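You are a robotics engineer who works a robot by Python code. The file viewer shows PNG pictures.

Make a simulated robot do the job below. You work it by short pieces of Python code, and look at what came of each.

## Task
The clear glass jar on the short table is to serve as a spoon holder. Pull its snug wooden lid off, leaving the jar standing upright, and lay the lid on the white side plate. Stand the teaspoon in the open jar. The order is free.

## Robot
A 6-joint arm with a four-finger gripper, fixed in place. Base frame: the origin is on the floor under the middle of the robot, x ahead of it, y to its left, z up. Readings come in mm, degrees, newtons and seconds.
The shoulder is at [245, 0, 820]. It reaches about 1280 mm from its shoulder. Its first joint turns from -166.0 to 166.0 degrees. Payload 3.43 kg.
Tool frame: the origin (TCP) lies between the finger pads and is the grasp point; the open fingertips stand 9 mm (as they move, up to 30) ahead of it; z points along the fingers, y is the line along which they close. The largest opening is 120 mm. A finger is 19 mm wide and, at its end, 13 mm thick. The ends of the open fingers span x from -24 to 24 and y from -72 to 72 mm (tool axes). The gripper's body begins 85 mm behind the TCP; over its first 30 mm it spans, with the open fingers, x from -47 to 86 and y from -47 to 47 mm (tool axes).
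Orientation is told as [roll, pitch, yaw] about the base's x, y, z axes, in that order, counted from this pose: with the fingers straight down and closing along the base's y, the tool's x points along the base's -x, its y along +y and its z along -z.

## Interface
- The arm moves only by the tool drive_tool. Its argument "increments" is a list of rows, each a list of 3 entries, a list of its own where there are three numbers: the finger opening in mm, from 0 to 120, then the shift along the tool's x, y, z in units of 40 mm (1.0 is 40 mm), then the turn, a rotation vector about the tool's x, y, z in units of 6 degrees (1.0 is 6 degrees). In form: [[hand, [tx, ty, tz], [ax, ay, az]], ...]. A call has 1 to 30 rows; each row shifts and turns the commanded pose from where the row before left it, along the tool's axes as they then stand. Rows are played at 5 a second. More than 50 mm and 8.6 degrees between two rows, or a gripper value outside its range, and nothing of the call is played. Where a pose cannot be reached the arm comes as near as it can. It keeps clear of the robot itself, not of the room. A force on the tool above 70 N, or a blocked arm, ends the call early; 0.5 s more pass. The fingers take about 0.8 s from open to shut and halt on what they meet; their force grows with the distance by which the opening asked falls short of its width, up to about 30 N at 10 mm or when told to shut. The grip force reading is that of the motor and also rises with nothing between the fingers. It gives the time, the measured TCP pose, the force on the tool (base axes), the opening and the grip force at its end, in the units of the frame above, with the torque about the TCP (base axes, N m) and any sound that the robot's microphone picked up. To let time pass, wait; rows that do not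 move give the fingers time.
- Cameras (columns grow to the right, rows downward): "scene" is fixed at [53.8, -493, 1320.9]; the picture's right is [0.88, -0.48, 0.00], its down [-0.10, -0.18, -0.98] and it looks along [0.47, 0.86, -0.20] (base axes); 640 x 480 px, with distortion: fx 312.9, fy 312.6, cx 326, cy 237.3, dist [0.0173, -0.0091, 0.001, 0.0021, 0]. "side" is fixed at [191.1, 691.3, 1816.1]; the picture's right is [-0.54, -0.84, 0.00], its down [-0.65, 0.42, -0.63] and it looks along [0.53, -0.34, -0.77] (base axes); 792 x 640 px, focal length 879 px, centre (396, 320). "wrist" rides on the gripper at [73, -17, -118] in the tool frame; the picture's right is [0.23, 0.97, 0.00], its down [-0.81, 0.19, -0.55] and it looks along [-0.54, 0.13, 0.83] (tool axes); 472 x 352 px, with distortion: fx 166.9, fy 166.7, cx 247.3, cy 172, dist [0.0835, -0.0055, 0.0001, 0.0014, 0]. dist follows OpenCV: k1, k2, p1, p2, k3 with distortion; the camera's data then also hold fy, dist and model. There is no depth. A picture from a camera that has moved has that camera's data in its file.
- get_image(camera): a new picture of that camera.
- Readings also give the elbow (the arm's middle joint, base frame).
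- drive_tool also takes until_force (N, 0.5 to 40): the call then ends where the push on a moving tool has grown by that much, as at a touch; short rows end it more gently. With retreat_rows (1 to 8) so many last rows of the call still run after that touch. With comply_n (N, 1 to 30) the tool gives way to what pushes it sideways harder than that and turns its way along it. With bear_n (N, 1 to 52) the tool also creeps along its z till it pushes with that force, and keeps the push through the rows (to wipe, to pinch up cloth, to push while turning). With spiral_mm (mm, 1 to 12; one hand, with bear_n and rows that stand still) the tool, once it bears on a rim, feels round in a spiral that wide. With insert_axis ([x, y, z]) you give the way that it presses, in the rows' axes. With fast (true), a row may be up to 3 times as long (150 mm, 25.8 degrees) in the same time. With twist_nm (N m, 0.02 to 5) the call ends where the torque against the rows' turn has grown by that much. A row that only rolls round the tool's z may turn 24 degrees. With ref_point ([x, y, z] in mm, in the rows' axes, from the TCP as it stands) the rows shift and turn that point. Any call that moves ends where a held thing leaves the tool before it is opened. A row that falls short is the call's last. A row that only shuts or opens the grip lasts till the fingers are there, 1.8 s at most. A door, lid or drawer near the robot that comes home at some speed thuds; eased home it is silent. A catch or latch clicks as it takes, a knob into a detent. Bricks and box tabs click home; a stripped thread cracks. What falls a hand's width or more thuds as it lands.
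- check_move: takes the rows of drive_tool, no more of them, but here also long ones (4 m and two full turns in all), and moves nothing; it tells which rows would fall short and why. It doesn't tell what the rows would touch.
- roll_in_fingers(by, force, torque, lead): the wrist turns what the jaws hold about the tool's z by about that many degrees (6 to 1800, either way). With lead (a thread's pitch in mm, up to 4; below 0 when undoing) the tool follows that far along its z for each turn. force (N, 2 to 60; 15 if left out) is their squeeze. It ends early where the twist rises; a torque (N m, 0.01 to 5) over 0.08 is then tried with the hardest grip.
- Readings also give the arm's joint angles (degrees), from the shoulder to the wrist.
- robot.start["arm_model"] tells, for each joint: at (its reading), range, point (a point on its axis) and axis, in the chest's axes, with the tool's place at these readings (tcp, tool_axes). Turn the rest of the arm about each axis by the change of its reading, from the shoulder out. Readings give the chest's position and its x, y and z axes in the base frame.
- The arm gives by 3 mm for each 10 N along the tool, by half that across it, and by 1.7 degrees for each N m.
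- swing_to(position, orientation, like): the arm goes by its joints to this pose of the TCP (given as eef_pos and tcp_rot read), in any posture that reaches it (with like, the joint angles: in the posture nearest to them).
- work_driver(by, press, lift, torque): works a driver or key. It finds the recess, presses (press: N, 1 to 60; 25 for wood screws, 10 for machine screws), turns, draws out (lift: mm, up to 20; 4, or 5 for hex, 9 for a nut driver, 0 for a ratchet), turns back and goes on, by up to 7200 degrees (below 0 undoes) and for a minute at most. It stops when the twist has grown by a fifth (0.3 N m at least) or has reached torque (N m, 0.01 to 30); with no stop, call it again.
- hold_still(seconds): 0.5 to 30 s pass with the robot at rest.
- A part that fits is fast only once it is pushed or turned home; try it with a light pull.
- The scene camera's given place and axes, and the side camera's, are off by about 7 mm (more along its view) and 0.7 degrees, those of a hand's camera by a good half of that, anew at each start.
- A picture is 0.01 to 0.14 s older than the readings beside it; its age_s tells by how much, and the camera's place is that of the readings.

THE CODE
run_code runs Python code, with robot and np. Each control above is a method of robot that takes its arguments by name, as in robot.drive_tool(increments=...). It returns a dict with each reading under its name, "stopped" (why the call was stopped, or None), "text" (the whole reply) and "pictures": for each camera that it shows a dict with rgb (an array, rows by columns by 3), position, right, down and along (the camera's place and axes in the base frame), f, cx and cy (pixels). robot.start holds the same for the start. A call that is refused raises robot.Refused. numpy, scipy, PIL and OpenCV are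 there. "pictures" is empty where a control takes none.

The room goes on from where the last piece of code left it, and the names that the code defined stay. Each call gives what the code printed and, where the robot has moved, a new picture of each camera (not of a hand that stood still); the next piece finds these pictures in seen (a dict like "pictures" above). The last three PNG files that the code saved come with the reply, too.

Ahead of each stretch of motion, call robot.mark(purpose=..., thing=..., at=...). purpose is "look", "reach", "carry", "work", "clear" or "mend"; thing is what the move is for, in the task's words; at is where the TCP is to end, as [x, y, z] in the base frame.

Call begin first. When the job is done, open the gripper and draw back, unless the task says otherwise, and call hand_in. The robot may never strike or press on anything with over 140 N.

Request:
begin()

```text
The code runs in /workdir/runs/start0.
clock: 0.0
eef_pos: [482.0, 206.7, 1020.9]
tcp_rot: [0.1, 0.1, 0.0]
ft_force: [0.5, 0.2, 0.1]
moment: [0.01, -0.02, 0.02]
gripper_width: 119.7
finger_force: 0.0
joint angles: [-43.2, -28.8, 0.0, 88.0, -0.5, 89.3, 43.2]
elbow: [71.6, -164.0, 1255.0]
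chest position: [255.5, 0.0, 816.9]
chest axes: [[0.9999, 0.0004, -0.0132], [-0.0004, 1.0, 0.0], [0.0132, 0.0, 0.9999]]
at 0 s; pictures: scene, wrist, side
```

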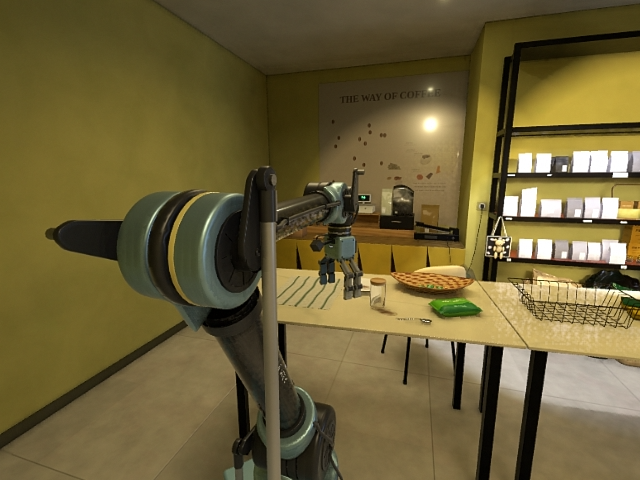

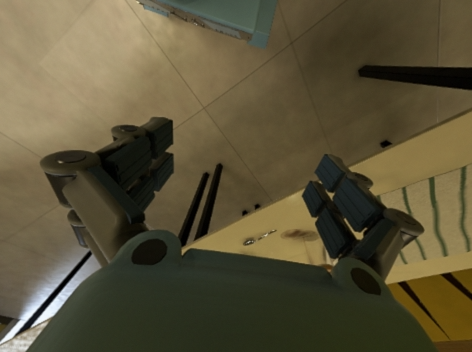

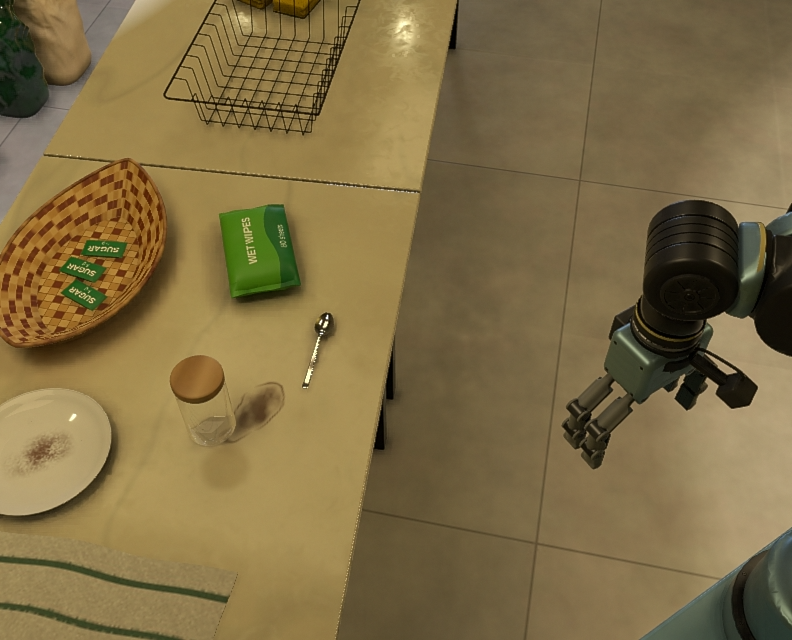

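```python
from PIL import Image
import json
S=robot.start
print({k:v for k,v in S.items() if k not in('pictures','text')})
for n,p in S['pictures'].items():
    print(n,{k:(v if k!='rgb' else v.shape) for k,v in p.items()})
def crop(p,box,s,name):
    im=Image.fromarray(p['rgb']).crop(box)
    im=im.resize((im.width*s,im.height*s),Image.LANCZOS); im.save(name)
P0=S['pictures']
crop(P0['side'],(130,290,370,500),5,'a.png')
crop(P0['scene'],(310,240,490,350),6,'b.png')
crop(P0['wrist'],(200,180,400,300),5,'c.png')
```

```text
{'stopped': None, 'clock': 0.0, 'eef_pos': [482.0, 206.7, 1020.9], 'tcp_rot': [0.1, 0.1, 0.0], 'ft_force': [0.5, 0.2, 0.1], 'moment': [0.01, -0.02, 0.02], 'gripper_width': 119.7, 'finger_force': 0.0, 'joint angles': [-43.2, -28.8, 0.0, 88.0, -0.5, 89.3, 43.2], 'elbow': [71.6, -164.0, 1255.0], 'chest position': [255.5, 0.0, 816.9], 'chest axes': [[0.9999, 0.0004, -0.0132], [-0.0004, 1.0, 0.0], [0.0132, 0.0, 0.9999]], 'arm_model': {'at': [-43.18, -28.82, 0.0, 88.04, -0.45, 89.33, 43.16], 'range': [[-164.0, 164.0], [-52.0, 84.0], [0.0, 0.0], [28.0, 167.0], [-164.0, 164.0], [-115.0, 115.0], [-172.0, 172.0]], 'point': [[-8.7, 0.0, -156.6], [-10.9, 0.0, 3.4], [-65.1, -49.3, 133.6], [-191.8, -164.4, 437.5], [130.0, 137.8, 456.9], [202.9, 206.2, 457.9], [204.7, 206.3, 392.9]], 'axis': [[0.0132, 0.0, -0.9999], [0.0, 0.0, 0.0], [0.0, 0.0, 0.0], [0.0, 0.0, 0.0], [0.7292, 0.6843, 0.0096], [-0.6841, 0.7292, -0.0169], [0.0271, 0.0023, -0.9996]], 'slides': [False, False, False, False, False, False, False], 'tcp': [209.5, 206.7, 215.0], 'tool_axes': [[-0.9996, -0.0003, -0.0271], [-0.0004, 1.0, 0.0022], [0.0271, 0.0023, -0.9996]]}}
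scene {'position': array([  53.8, -493. , 1320.9]), 'right': array([ 0.879 , -0.4769,  0.    ]), 'down': array([-0.0958, -0.1766, -0.9796]), 'along': array([ 0.4672,  0.861 , -0.2009]), 'f': 312.9, 'cx': 326.0, 'cy': 237.3, 'fy': 312.6, 'dist': array([ 0.0173, -0.0091,  0.001 ,  0.0021,  0.    ]), 'model': 'radial', 'age_s': 0.022, 'rgb': (480, 640, 3)}
wrist {'position': array([ 407.9,  189.7, 1139. ]), 'right': array([-0.231 ,  0.973 ,  0.0023]), 'down': array([0.8109, 0.1912, 0.5531]), 'along': array([ 0.5376,  0.1296, -0.8332]), 'f': 166.9, 'cx': 247.3, 'cy': 172.0, 'fy': 166.7, 'dist': array([ 0.0835, -0.0055,  0.0001,  0.0014,  0.    ]), 'model': 'radial', 'age_s': 0.039, 'rgb': (352, 472, 3)}
side {'position': array([ 191.1,  691.3, 1816.1]), 'right': array([-0.5412, -0.8409,  0.    ]), 'down': array([-0.6516,  0.4194, -0.6321]), 'along': array([ 0.5315, -0.3421, -0.7749]), 'f': 879.2, 'cx': 396.0, 'cy': 320.0, 'age_s': 0.021, 'rgb': (640, 792, 3)}
at 0 s; pictures: a.png, b.png, c.png
```

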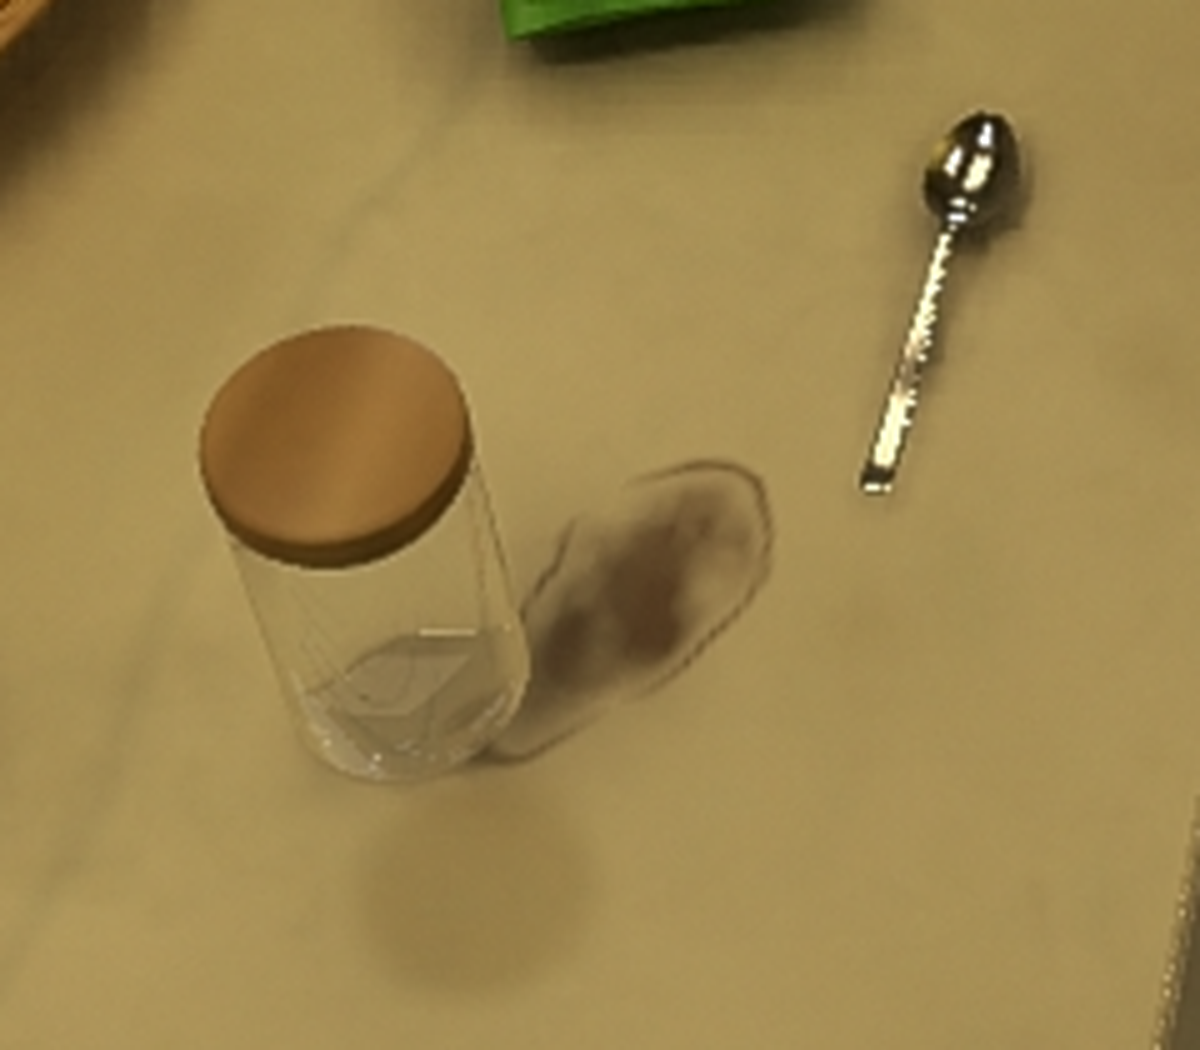

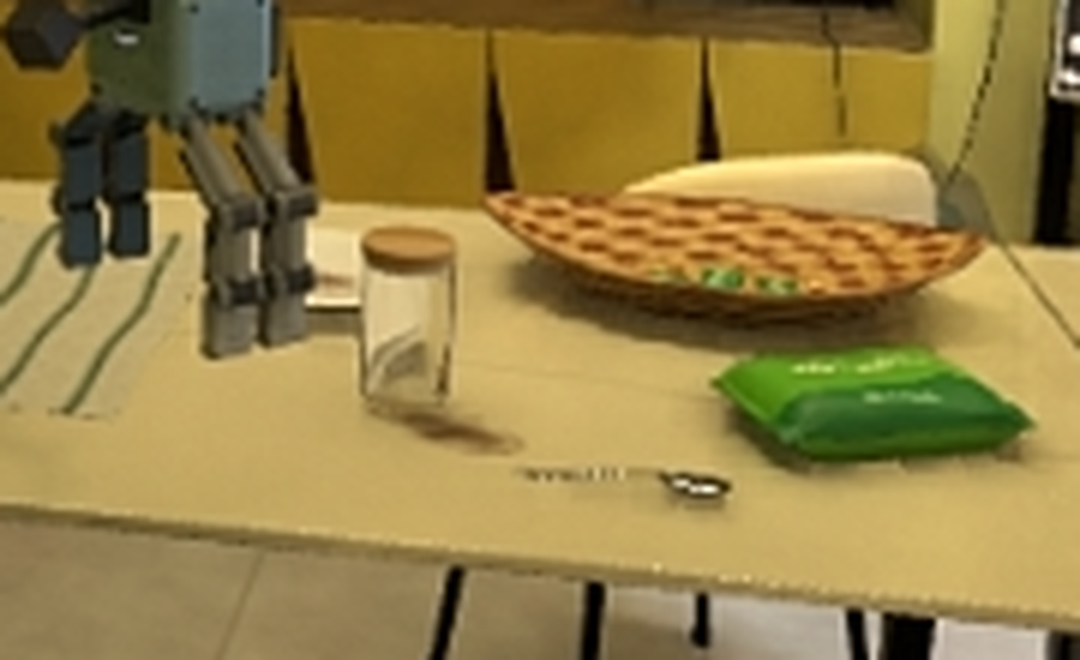

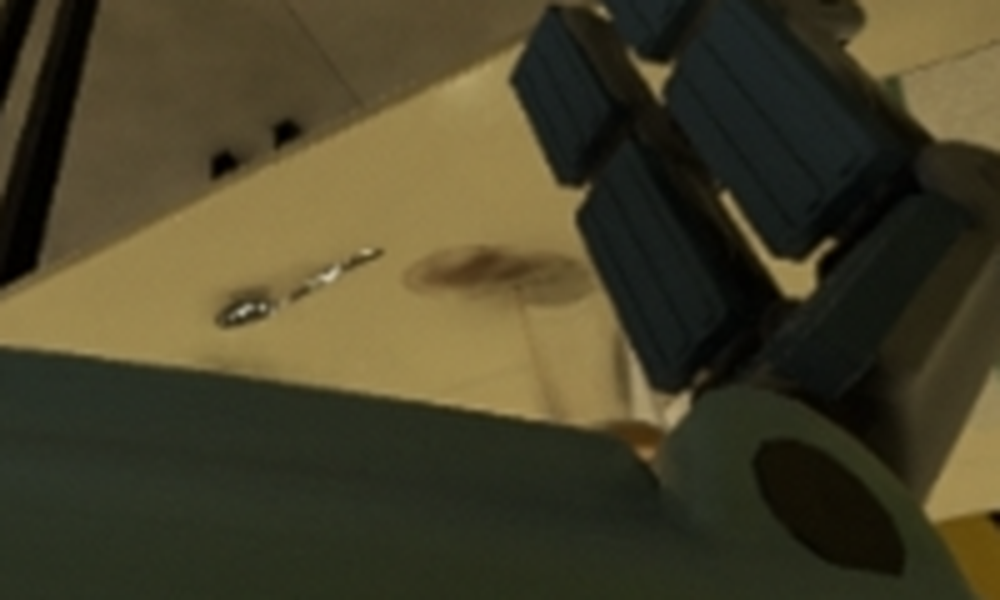

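```python
import cv2
def ray(p,u,v):
    if 'dist' in p:
        K=np.array([[p['f'],0,p['cx']],[0,p.get('fy',p['f']),p['cy']],[0,0,1]])
        x,y=cv2.undistortPointsIter(np.array([[[u,v]]],float),K,np.array(p['dist'],float),None,None,(3,100,1e-9))[0,0]
    else:
        x,y=(u-p['cx'])/p['f'],(v-p['cy'])/p['f']
    d=x*np.array(p['right'])+y*np.array(p['down'])+np.array(p['along'])
    return np.array(p['position'],float),d/np.linalg.norm(d)
def proj(p,X):
    X=np.atleast_2d(np.array(X,float))-p['position']
    c=np.stack([X@p['right'],X@p['down'],X@p['along']],1)
    x,y=c[:,0]/c[:,2],c[:,1]/c[:,2]
    if 'dist' in p:
        k1,k2,p1,p2,k3=p['dist']; r2=x*x+y*y; f=1+k1*r2+k2*r2**2+k3*r2**3
        x,y=x*f+2*p1*x*y+p2*(r2+2*x*x), y*f+p1*(r2+2*y*y)+2*p2*x*y
    return np.stack([p['f']*x+p['cx'],p.get('fy',p['f'])*y+p['cy']],1)
def tri(*rs):
    A=np.zeros((3,3));b=np.zeros(3)
    for o,d in rs:
        M=np.eye(3)-np.outer(d,d);A+=M;b+=M@o
    X=np.linalg.solve(A,b)
    return X.round(1),[round(np.linalg.norm(np.cross(X-o,d)),1) for o,d in rs]
def onz(p,u,v,z):
    o,d=ray(p,u,v); return o+d*(z-o[2])/d[2]
sd=lambda x,y:ray(P0['side'],130+x/5-.5,290+y/5-.5)
sc=lambda x,y:ray(P0['scene'],310+x/6-.5,240+y/6-.5)
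wr=lambda x,y:ray(P0['wrist'],200+x/5-.5,180+y/5-.5)
print('lid',tri(sd(335,435),sc(409,241)))
print('jarbase',tri(sd(412,690),sc(405,400)))
print('bowl',tri(sd(972,168),sc(697,486)),tri(sd(972,168),sc(697,486),wr(245,312)))
print('handle end',tri(sd(875,490),sc(520,473)),tri(sd(875,490),sc(520,473),wr(382,252)))
print('tip',tri(sd(988,112),sc(732,488)),tri(sd(988,112),sc(732,488),wr(216,322)))
```

```text
lid (array([890. , 551.4, 867.2]), [np.float64(11.6), np.float64(11.6)])
jarbase (array([890.7, 550.9, 741.9]), [np.float64(11.2), np.float64(11.2)])
bowl (array([958.5, 327.7, 756.4]), [np.float64(12.6), np.float64(12.6)]) (array([958.6, 327. , 756.5]), [np.float64(12.3), np.float64(13.0), np.float64(1.2)])
handle end (array([876.5, 407.9, 748.2]), [np.float64(10.7), np.float64(10.7)]) (array([876.8, 407.6, 748.9]), [np.float64(10.0), np.float64(11.4), np.float64(1.5)])
tip (array([974.3, 313. , 757.8]), [np.float64(12.6), np.float64(12.6)]) (array([974.4, 310.8, 757.6]), [np.float64(12.1), np.float64(13.3), np.float64(3.6)])
at 0 s; pictures: none, as the robot has not moved
```

```python
from scipy.spatial.transform import Rotation as Rot
R0=np.diag([-1.,1,-1])
def toolR(rpy): return Rot.from_euler('xyz',rpy,degrees=True).as_matrix()@R0
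def gam(a,g=0.6): return (255*(a/255.)**g).astype(np.uint8)
from PIL import ImageDraw
def crop(p,box,s,name,pts=None,g=1.0,lines=None):
    im=Image.fromarray(gam(p['rgb'],g)).crop(box)
    im=im.resize((im.width*s,im.height*s),Image.BICUBIC)
    d=ImageDraw.Draw(im)
    f=lambda u,v:((u+.5-box[0])*s,(v+.5-box[1])*s)
    if pts is not None:
        for u,v in proj(p,pts):
            x,y=f(u,v); d.ellipse([x-2,y-2,x+2,y+2],fill=(255,0,0))
    if lines is not None:
        for L in lines:
            d.line([f(u,v) for u,v in proj(p,L)],fill=(0,255,255),width=1)
    im.save(name)
T=np.array(S['eef_pos']);R=toolR(S['tcp_rot'])
tips=np.array([[x,y,9] for x in(-24,-5,5,24) for y in(-72,-60,60,72)])
W=T+tips@R.T
crop(P0['side'],(540,300,780,490),5,'a.png',W,0.7)
crop(P0['scene'],(300,220,390,310),10,'b.png',W,0.7)
crop(P0['wrist'],(0,60,472,352),3,'c.png',W,0.5)
print(onz(P0['side'],45,452,752))
```

```text
[985.97160696 760.51516927 752.        ]
at 0 s; pictures: a.png, b.png, c.png
```

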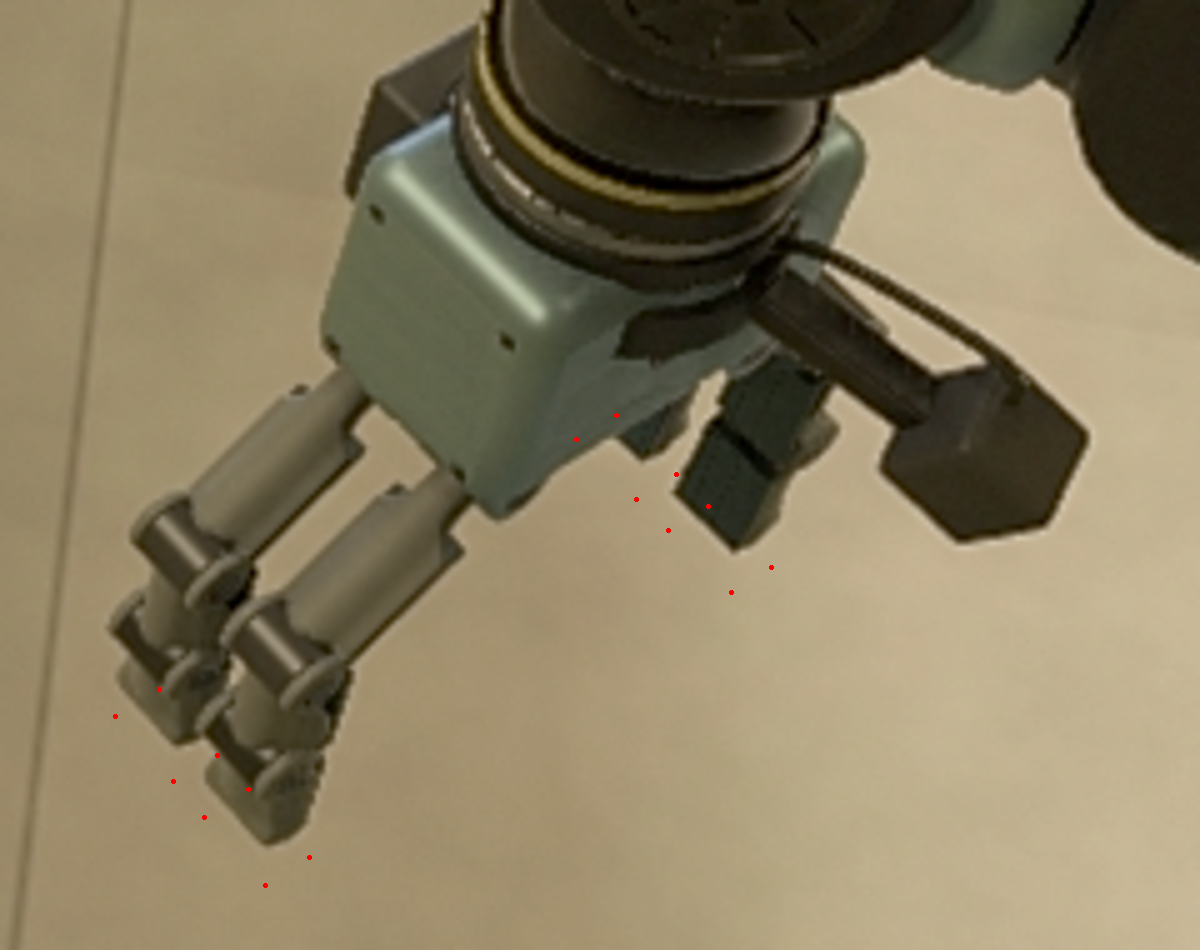

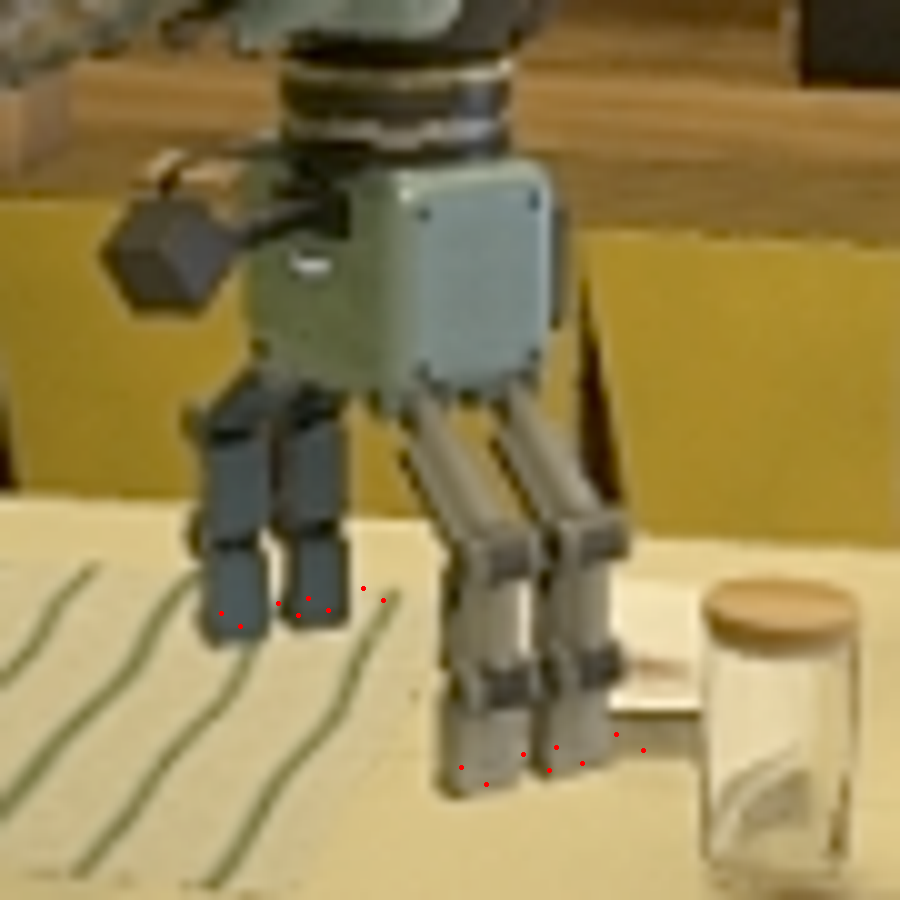

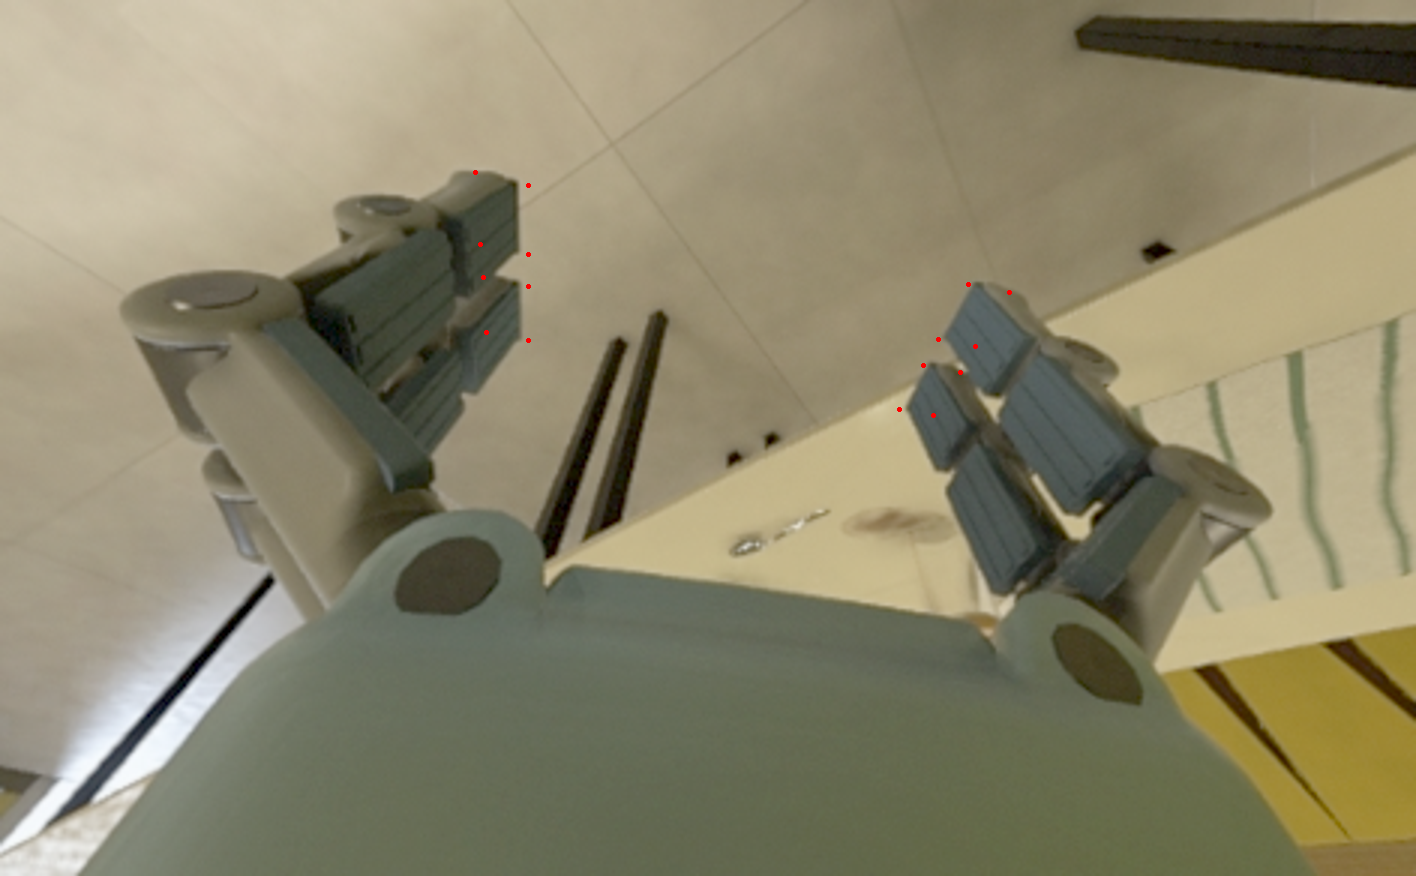

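```python
from scipy.optimize import least_squares
def adj(p,x):
    q=dict(p); Rc=np.stack([p['right'],p['down'],p['along']],1)
    Rn=Rc@Rot.from_rotvec(np.radians(x[3:6])).as_matrix()
    q['position']=p['position']+Rc@x[:3]; q['right'],q['down'],q['along']=Rn.T
    return q
px=lambda box,s,x,y:np.array([box[0]+x/s-.5,box[1]+y/s-.5])
known=[] # (cam, pic, X, uv, sigma)
def K(cam,t,uv,sg): known.append((cam,P0[cam],T+R@np.array(t,float),uv,sg))
b=(540,300)
K('side',(24,-60,9),px(b,5,735,551),1);K('side',(5,-60,9),px(b,5,674,491),1);K('side',(-5,-60,9),px(b,5,641,460),1)
K('side',(24,72,9),px(b,5,268,845),1.5);K('side',(5,72,9),px(b,5,205,777),1.5);K('side',(-5,72,9),px(b,5,177,744),1.5);K('side',(-24,72,9),px(b,5,117,678),1.5)
b=(300,220)
K('scene',(14.5,-72,9),px(b,10,482,793),.7);K('scene',(-14.5,-72,9),px(b,10,578,772),.7);K('scene',(14.5,60,9),px(b,10,238,641),.7);K('scene',(-14.5,60,9),px(b,10,321,627),.7)
b=(0,60)
for t,uv in [((24,-60,9),(517,181)),((5,-60,9),(519,251)),((-5,-60,9),(520,282)),((-24,-60,9),(521,336)),((24,60,9),(975,284)),((5,60,9),(945,336)),((-5,60,9),(931,364)),((-24,60,9),(907,405))]:
    K('wrist',t,px(b,3,*uv),1.5)
A=(130,290);B=(310,240);C=(200,180)
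feat={'lid':[('side',P0['side'],px(A,5,335,435),.7),('scene',P0['scene'],px(B,6,409,241),.5)],
'bowl':[('side',P0['side'],px(A,5,972,168),1),('scene',P0['scene'],px(B,6,697,486),.7),('wrist',P0['wrist'],px(C,5,245,312),.7)],
'hend':[('side',P0['side'],px(A,5,875,490),1),('scene',P0['scene'],px(B,6,520,473),1),('wrist',P0['wrist'],px(C,5,382,252),.7)],
'tip':[('side',P0['side'],px(A,5,988,112),1),('scene',P0['scene'],px(B,6,732,488),.7),('wrist',P0['wrist'],px(C,5,216,322),.7)],
'base':[('side',P0['side'],px(A,5,412,690),2),('scene',P0['scene'],px(B,6,405,400),1)],
'corner':[('side',P0['side'],np.array([420,192.]),1),('scene',P0['scene'],np.array([529,347.5]),1.5)],
'corner2':[('side',P0['side'],np.array([43,156.]),1),('scene',P0['scene'],np.array([476,281.]),1.5)],
}
cams=['side','scene','wrist']
def bundle():
    names=list(feat)
    X0=[tri(*[ray(p,*uv) for c,p,uv,s in feat[n]])[0] for n in names]
    def res(x):
        cx={c:x[6*i:6*i+6] for i,c in enumerate(cams)}; r=[]
        for c in cams:
            k=.55 if c=='wrist' else 1
            r+=list(cx[c]/(k*np.array([5,5,8,.5,.5,.5])))
        for c,p,X,uv,s in known: r+=list((proj(adj(p,cx[c]),X)[0]-uv)/s)
        for j,n in enumerate(names):
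            for c,p,uv,s in feat[n]: r+=list((proj(adj(p,cx[c]),x[18+3*j:21+3*j])[0]-uv)/s)
        return np.array(r)
    o=least_squares(res,np.r_[np.zeros(18),np.ravel(X0)],loss='soft_l1')
    cx={c:o.x[6*i:6*i+6] for i,c in enumerate(cams)}
    print({c:v.round(2) for c,v in cx.items()}); print(o.cost,np.abs(o.fun).max())
    F={n:o.x[18+3*j:21+3*j] for j,n in enumerate(names)}
    for n in F: print(n,F[n].round(1))
    return cx,F
CX,F=bundle()
sp=adj(P0['side'],CX['side'])
print('plate',onz(sp,45,452,750))
crop(P0['side'],(0,360,160,540),6,'a.png')
```

```text
{'side': array([ 0.06,  1.87,  3.14, -0.37,  0.01,  0.18]), 'scene': array([ 2.24, -1.56, -2.93,  0.25,  0.47,  0.05]), 'wrist': array([ 0.1 ,  0.26,  4.69, -0.09,  0.04,  0.01])}
5.181851059725417 1.089750960795243
lid [894.6 550.2 866.4]
bowl [962.8 326.5 753.9]
hend [879.5 407.9 747.2]
tip [979.3 310.8 754.3]
base [895.2 550.6 740.7]
corner [1137.6   30.3  741.5]
corner2 [1593.1  559.2  743.6]
plate [978.23006135 763.20323638 750.        ]
at 0 s; pictures: a.png
```

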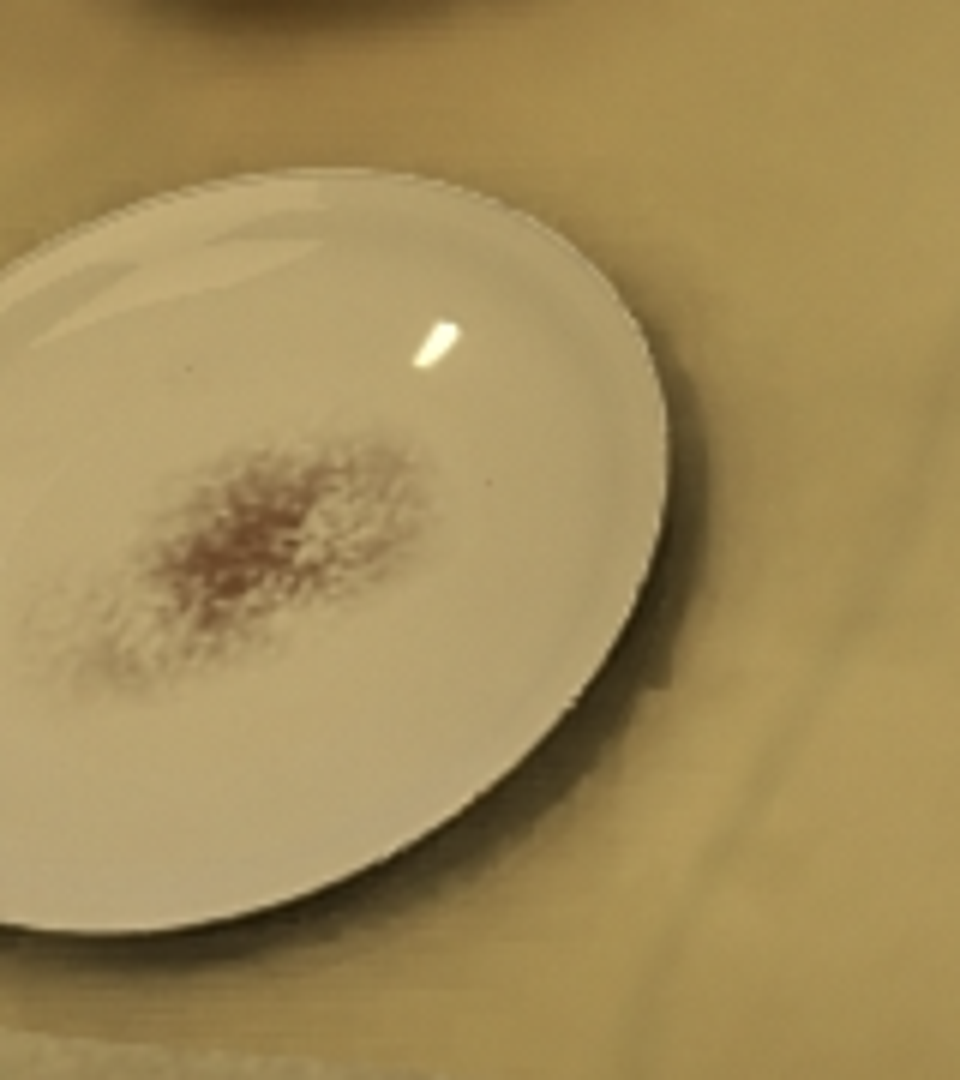

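```python
def circ(c,r,n=72):
    a=np.linspace(0,2*np.pi,n+1); return np.array(c,float)+r*np.stack([np.cos(a),np.sin(a),0*a],1)
def fitc(pts):
    pts=np.array(pts); o=least_squares(lambda x:np.hypot(pts[:,0]-x[0],pts[:,1]-x[1])-x[2],[*pts[:,:2].mean(0),40]); return o.x.round(1),o.fun.round(1)
pl=[(10,268),(150,197),(330,166),(500,200),(620,290),(668,430),(640,590),(560,722),(400,852),(250,915),(110,933),(5,924)]
print('plate',fitc([onz(sp,*px((0,360),6,*q),760) for q in pl]))
ld=[(200,450),(225,383),(280,339),(350,324),(420,343),(464,400),(455,470),(400,523),(320,546),(250,530),(210,492)]
print('lid',fitc([onz(sp,*px(A,5,*q),866.4) for q in ld]))
c,_=fitc([onz(sp,*px(A,5,*q),866.4) for q in ld])
crop(sp,(150,340,260,460),9,'a.png',lines=[circ([c[0],c[1],866.4],c[2]),circ([c[0],c[1],856.4],c[2]),circ([c[0],c[1],742],c[2]-1)])

state={'T':np.array(S['eef_pos'],float),'R':toolR(S['tcp_rot']),'w':120.}
def upd(r):
    state['T']=np.array(r['eef_pos'],float); state['R']=toolR(r['tcp_rot'])
    print({k:r[k] for k in r if k not in('pictures','text','chest position','chest axes','elbow')})
    return r
def rows_from(poses,ws,T0=None,Rr=None):
    Tp=state['T'].copy() if T0 is None else T0; Rp=state['R'].copy() if Rr is None else Rr; out=[]
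    for (Tn,Rn),w in zip(poses,ws):
        t=Rp.T@(Tn-Tp)/40; a=np.degrees(Rot.from_matrix(Rp.T@Rn).as_rotvec())/6
        out.append([float(w),[float(v) for v in t],[float(v) for v in a]]); Tp,Rp=Tn,Rn
    return out
def ease(n):
    s=np.arange(1,n+1)/n; return 0.5*s+0.5*(1-np.cos(np.pi*s))/2
def bez(P,s):
    P=[np.array(p,float) for p in P]
    while len(P)>1: P=[a*(1-s)+b*s for a,b in zip(P,P[1:])]
    return P[0]
def path(ctrl,Rt,n,w1=None,rs=(0,1),ws=(0,1)):
    T0,Ra,w0=state['T'],state['R'],state['w']; w1=w0 if w1 is None else w1
    rv=Rot.from_matrix(Ra.T@Rt).as_rotvec(); poses=[];W=[]
    for s in ease(n):
        k=np.clip((s-rs[0])/(rs[1]-rs[0]),0,1); kw=np.clip((s-ws[0])/(ws[1]-ws[0]),0,1)
        poses.append((bez([T0]+list(ctrl),s),Ra@Rot.from_rotvec(rv*k).as_matrix())); W.append(w0+(w1-w0)*kw)
    return rows_from(poses,W)
def lim(rows): return max(np.linalg.norm(r[1])*40 for r in rows),max(np.linalg.norm(r[2])*6 for r in rows)
def go(rows,**k):
    r=robot.drive_tool(increments=rows,**k); state['w']=rows[-1][0]; return upd(r)
rows=path([[880,540,1010],[894.6,550.2,935]],toolR([0,0,30]),24,84,ws=(0.2,.6))
print(lim(rows)); print(robot.check_move(increments=rows)['text'])
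```

```text
plate (array([983.3, 769.9, 100.7]), array([-0.9,  0.3,  0.4,  0.1,  0.6, -0.5, -0.7,  0.1,  0.1,  0.3, -0.1,
        0.2]))
lid (array([895.3, 550.3,  35.2]), array([-0.5, -0.1,  0.7,  0.4, -0.4, -0.6,  0.2,  0.3,  0.4, -0.1, -0.2]))
(np.float64(37.16446405380719), np.float64(1.603968519783526))
every row is in reach
at 0 s; pictures: scene, wrist, side, a.png
```

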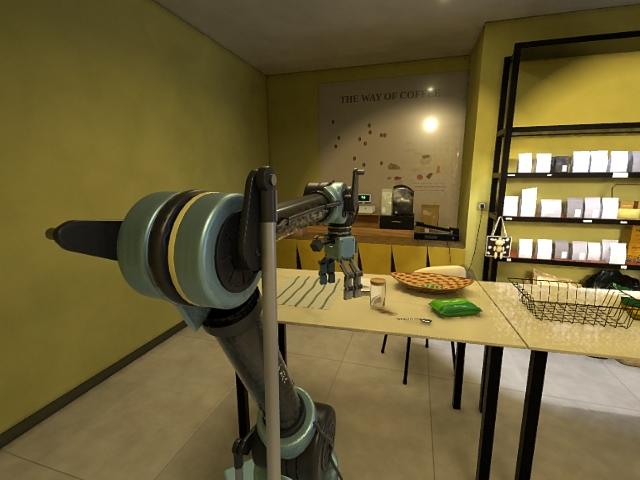

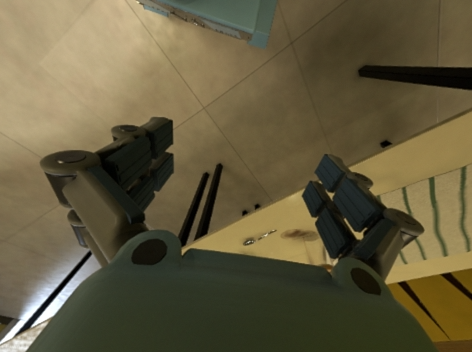

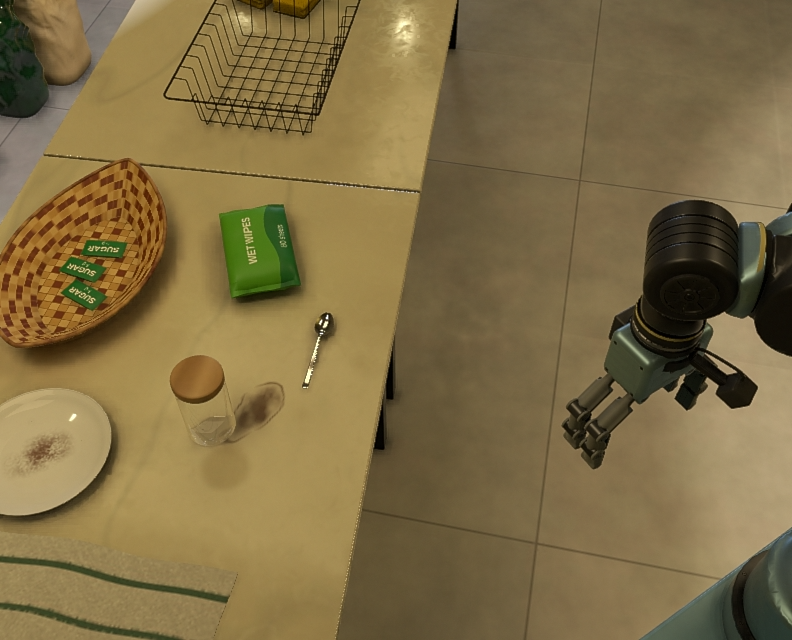

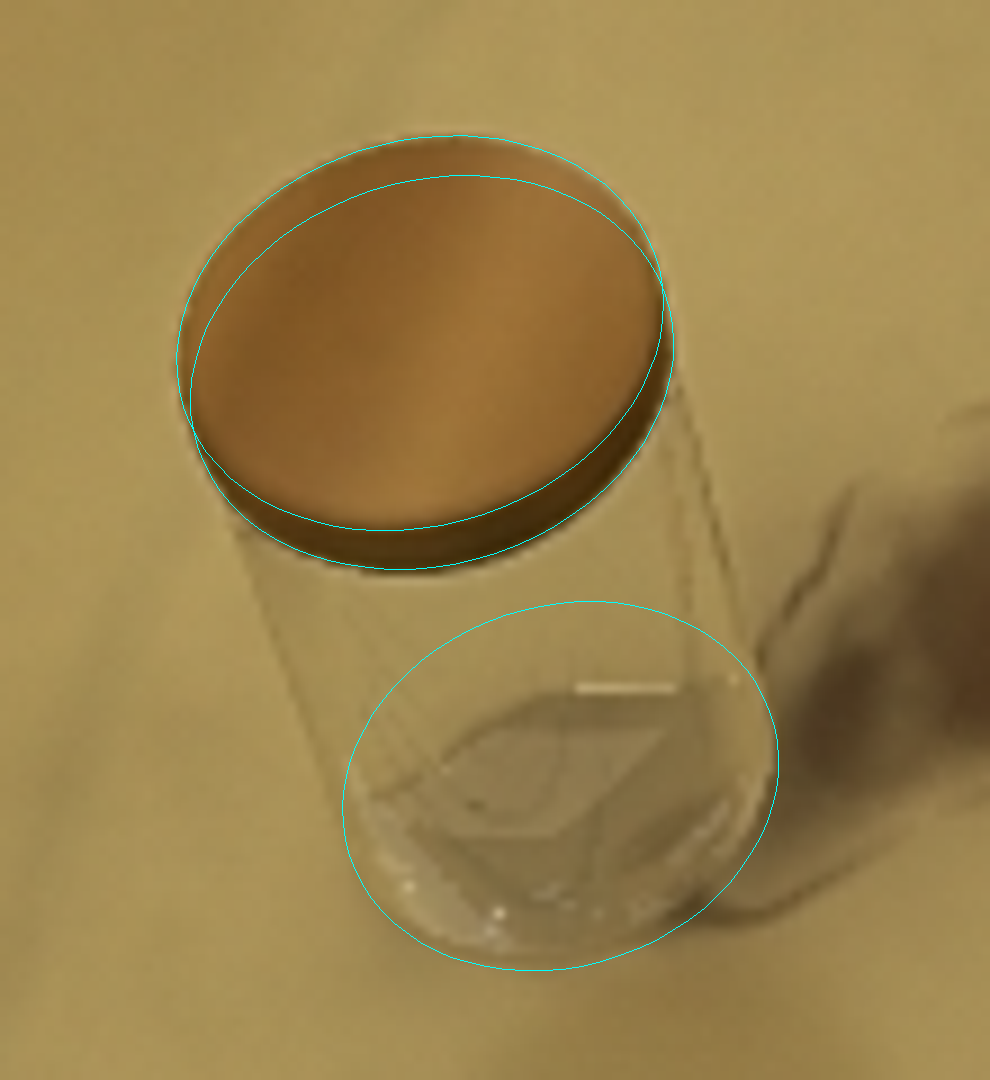

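```python
robot.mark(purpose="reach",thing="wooden lid",at=[895,550,888])
rows=path([[885,542,1010],[895,550.3,930]],toolR([0,0,30]),22,86,ws=(0.2,.6))
r=go(rows)
```

```text
{'stopped': None, 'clock': 5.7, 'eef_pos': [893.6, 552.1, 931.8], 'tcp_rot': [-0.2, -0.4, 29.9], 'ft_force': [0.2, -0.6, 0.3], 'moment': [-0.03, -0.04, 0.02], 'gripper_width': 86.1, 'finger_force': 0.0, 'joint angles': [-41.1, 36.7, 0.0, 94.1, -0.6, 89.2, 11.1], "joints allow a turn about the tool's z of": [160.0, -180.0]}
at 6 s; pictures: scene, wrist, side
```

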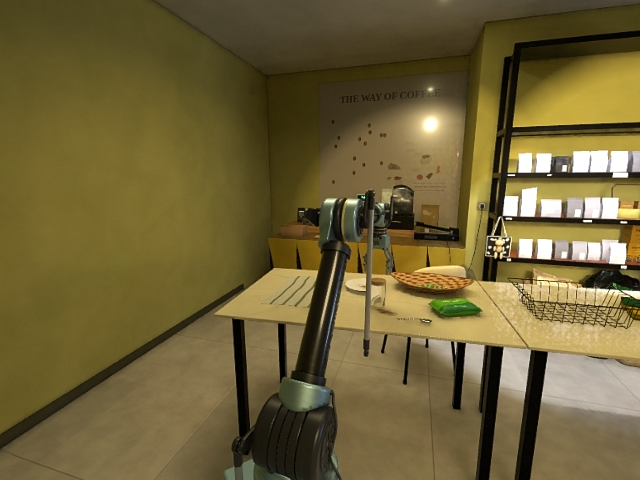

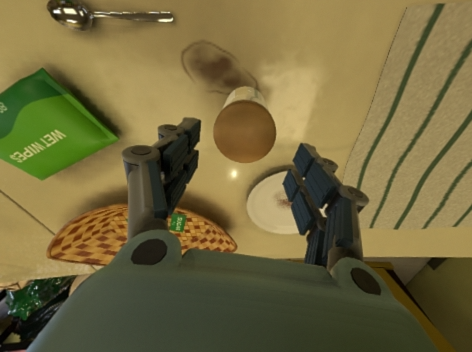

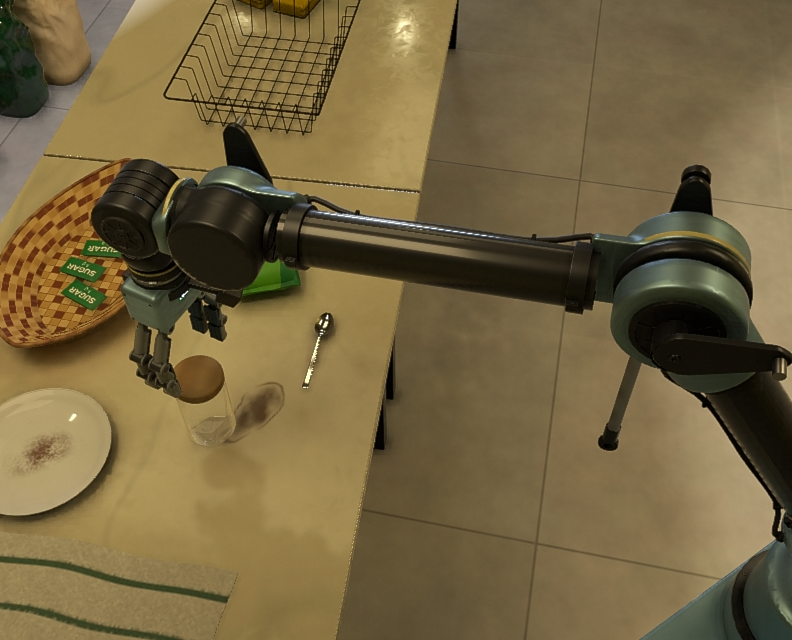

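```python
P1=seen; T1=state['T'].copy(); R1=state['R'].copy()
w1=adj(P1['wrist'],CX['wrist']); s1=adj(P1['side'],CX['side'])
tips=np.array([[x,y,22] for x in(-24,-5,5,24) for y in(-43,43)])
W=T1+tips@R1.T
crop(w1,(140,70,350,220),6,'a.png',W,.6,lines=[circ([895.3,550.3,866.4],35.2)])
crop(s1,(110,270,250,460),6,'b.png',W,.6)
crop(w1,(30,0,200,50),8,'c.png',np.array([F['bowl'],F['hend'],F['tip']]),.7)
```

```text
at 6 s; pictures: a.png, b.png, c.png
```

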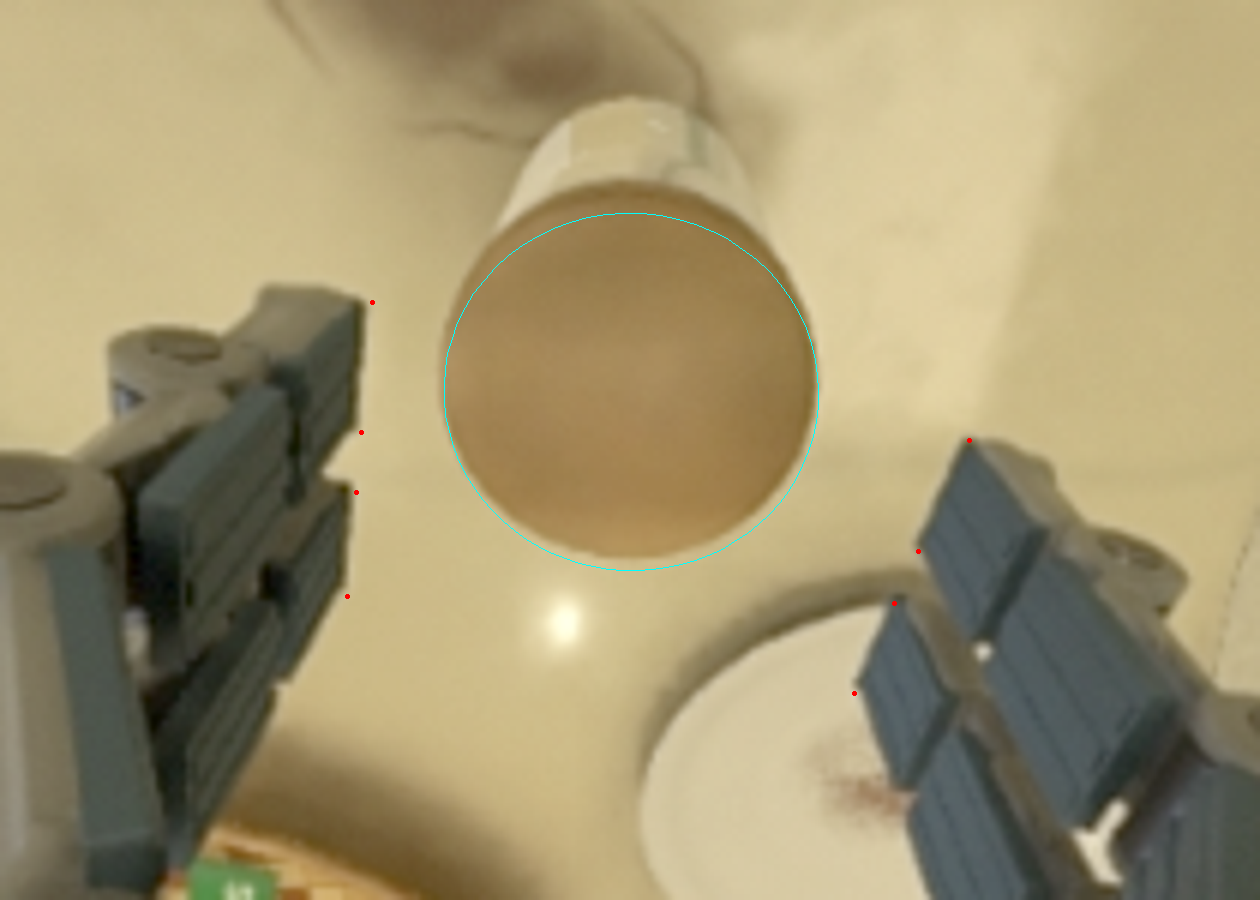

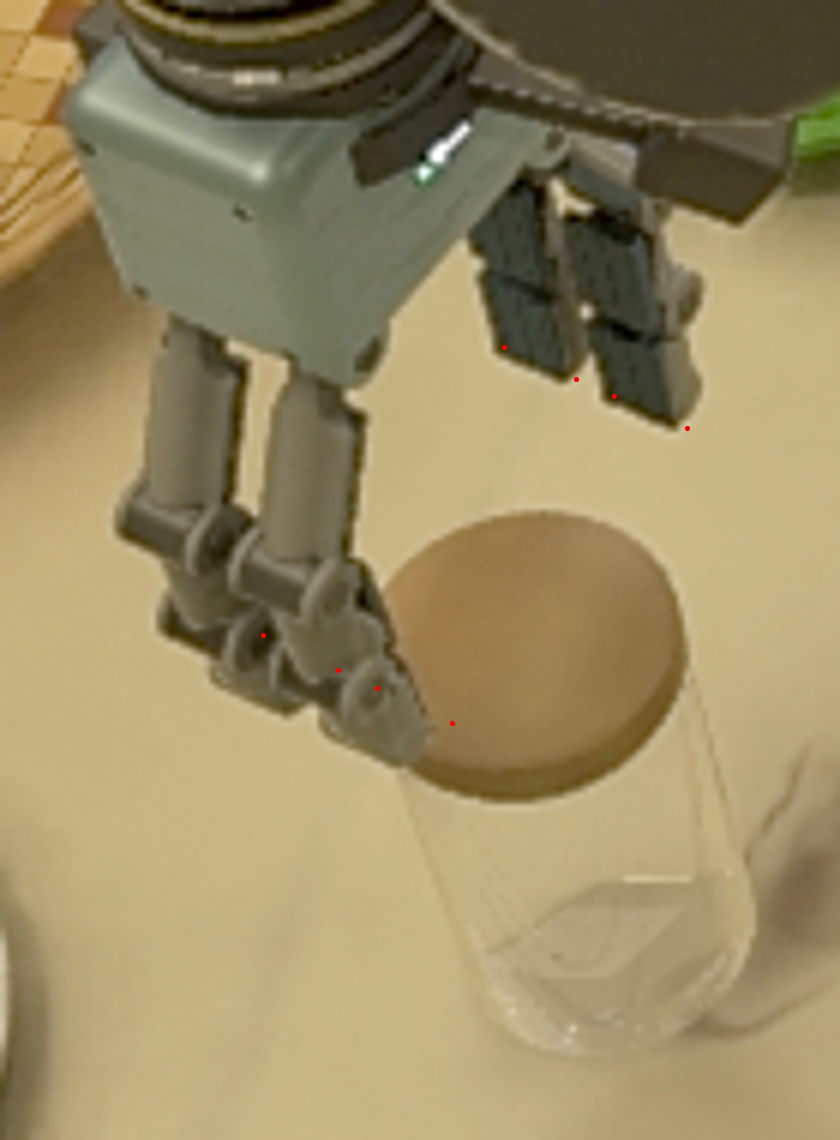

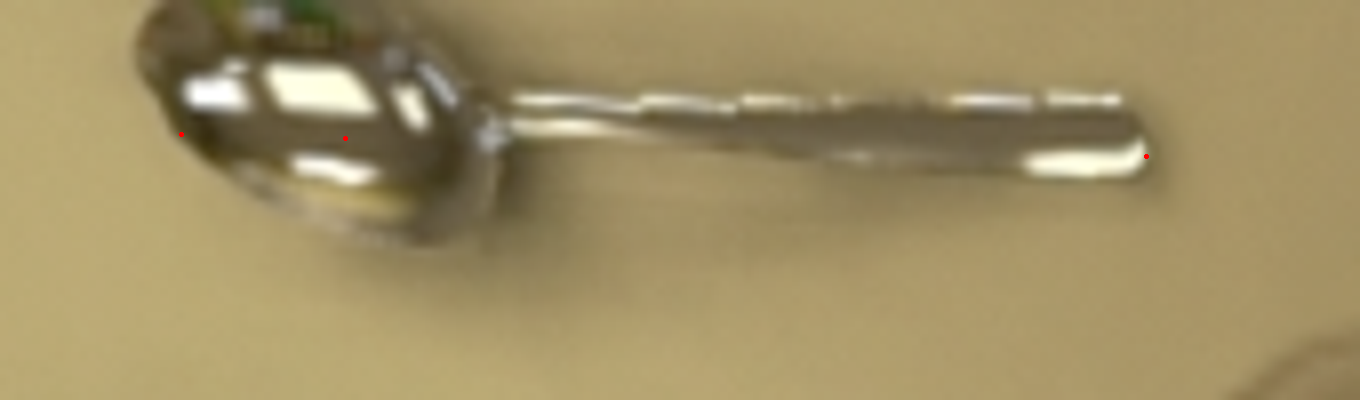

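```python
from scipy.ndimage import map_coordinates
from scipy.spatial import ConvexHull
def lid_edges(p,c,rmax,angs=None):
    a=p['rgb'].astype(float); 
    sig=a[...,1]   # green channel: lid is darker than its surroundings
    out=[]
    for th in (np.radians(np.arange(0,360,10)) if angs is None else np.radians(angs)):
        rr=np.arange(rmax*.7,rmax*1.25,.1); u=c[0]+rr*np.cos(th); v=c[1]+rr*np.sin(th)
        s=map_coordinates(sig,[v,u],order=3); g=np.gradient(s); k=np.argmax(g)
        out.append((u[k],v[k]))
    return np.array(out)
E_side=lid_edges(P0['side'],(196.8,378.8),26)
E_w1=lid_edges(P1['wrist'],(244.5,131),31)
def sil_res(p,L,E):
    pts=np.vstack([proj(p,circ(L[:3],L[3],90)),proj(p,circ([L[0],L[1],L[2]-L[4]],L[3],90))])
    h=ConvexHull(pts); return (E@h.equations[:,:2].T+h.equations[:,2]).max(1)
tipobs=[] # cam,pic,T,R,width key,x,side,outer,uv,sigma
def TO(cam,pic,T_,R_,w,x,sg,uv,s,outer=0): tipobs.append((cam,pic,T_,R_,w,x,sg,outer,uv,s))
for x,sg,uv in [(24,-1,(517,181)),(5,-1,(519,251)),(-5,-1,(520,282)),(-24,-1,(521,336)),(24,1,(975,284)),(5,1,(945,336)),(-5,1,(931,364)),(-24,1,(907,405))]:
    TO('wrist',P0['wrist'],T,R,119.7,x,sg,px((0,60),3,*uv),.7)
for x,sg,uv in [(24,-1,(364,301)),(5,-1,(358,425)),(-5,-1,(351,487)),(-24,-1,(345,589)),(24,1,(969,439)),(5,1,(919,545)),(-5,1,(897,598)),(-24,1,(858,686))]:
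    TO('wrist',P1['wrist'],T1,R1,86.1,x,sg,px((140,70),6,*uv),.5)
for x,uv in [(24,(735,551)),(5,(674,491)),(-5,(641,460))]: TO('side',P0['side'],T,R,119.7,x,-1,px((540,300),5,*uv),.7)
for x,uv in [(24,(676,430)),(5,(605,398)),(-5,(567,381)),(-24,(493,347))]: TO('side',P1['side'],T1,R1,86.1,x,-1,px((110,270),6,*uv),.5)
known=[k for k in known if k[0]=='scene']+[k for k in known if k[0]=='side'][3:]
feat['hend'].append(('wrist',P1['wrist'],px((30,0),8,1147,140),1))
sils=[('side',P0['side'],E_side),('wrist',P1['wrist'],E_w1)]
def bundle2():
    names=[n for n in feat if n!='lid']; ws=sorted({t[4] for t in tipobs})
    X0=[F[n] if n in F else tri(*[ray(p,*uv) for c,p,uv,s in feat[n]])[0] for n in names]
    o0=18+5+2+len(ws)
    def res(x):
        cx={c:x[6*i:6*i+6] for i,c in enumerate(cams)}; r=[]
        L=x[18:23]; dy,sx=x[23:25]; tz=dict(zip(ws,x[25:o0]))
        for c in cams:
            k=.55 if c=='wrist' else 1
            r+=list(cx[c]/(k*np.array([5,5,8,.5,.5,.5])))
        r+=[dy/1.,(sx-1)/.03,(tz[119.7]-9)/.7,(L[4]-11.3)/.5]
        for c,p,X,uv,s in known: r+=list((proj(adj(p,cx[c]),X)[0]-uv)/s)
        for c,p,T_,R_,w,xx,sg,ou,uv,s in tipobs: r+=list((proj(adj(p,cx[c]),T_+R_@np.array([xx*sx,sg*(w/2+dy+ou),tz[w]]))[0]-uv)/s)
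        for c,p,E in sils: r+=list(sil_res(adj(p,cx[c]),L,E)/.6)
        for c,p,uv,s in feat['lid'][1:]: r+=list((proj(adj(p,cx[c]),L[:3])[0]-uv)/s)
        for j,n in enumerate(names):
            for c,p,uv,s in feat[n]: r+=list((proj(adj(p,cx[c]),x[o0+3*j:o0+3+3*j])[0]-uv)/s)
        return np.array(r)
    o=least_squares(res,np.r_[np.ravel([CX[c] for c in cams]),895,550,866,35,11,0,1,[20]*len(ws),np.ravel(X0)],loss='soft_l1')
    sd_=np.sqrt(np.diag(np.linalg.inv(o.jac.T@o.jac)))
    cx={c:o.x[6*i:6*i+6] for i,c in enumerate(cams)}
    print({c:v.round(2) for c,v in cx.items()}); print(o.cost,np.abs(o.fun).max())
    print('lid',o.x[18:23].round(1),sd_[18:23].round(1),'dy,sx',o.x[23:25].round(2),'tipz',dict(zip(ws,o.x[25:o0].round(1))),sd_[25:o0].round(1))
    F2={n:o.x[o0+3*j:o0+3+3*j] for j,n in enumerate(names)}
    for n in F2: print(n,F2[n].round(1))
    return cx,F2,o.x[18:23]
CX,F,LID=bundle2()
w1=adj(P1['wrist'],CX['wrist'])
crop(w1,(200,80,290,175),10,'a.png',None,.8,lines=[circ(LID[:3],LID[3]),circ(LID[:3]-[0,0,LID[4]],LID[3]),circ([LID[0],LID[1],743],LID[3])])
```

```text
{'side': array([-1.17,  3.16,  7.73, -0.3 ,  0.17,  0.18]), 'scene': array([ 2.23, -0.87, -2.49,  0.29,  0.47,  0.04]), 'wrist': array([ 0.31,  0.58,  4.15, -0.07, -0.01,  0.16])}
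14.221488783645713 1.2897032852593173
lid [892.9 547.6 868.2  34.9  11.2] [0.6 0.4 1.3 0.2 0.5] dy,sx [0.8  0.98] tipz {86.1: np.float64(23.2), 119.7: np.float64(9.1)} [0.9 0.7]
bowl [960.2 324.5 756.1]
hend [877.5 406.8 748.8]
tip [976.5 308.8 756.5]
base [892.8 547.6 743.1]
corner [1134.2   29.1  743.6]
corner2 [1585.7  554.9  746.5]
at 6 s; pictures: a.png
```

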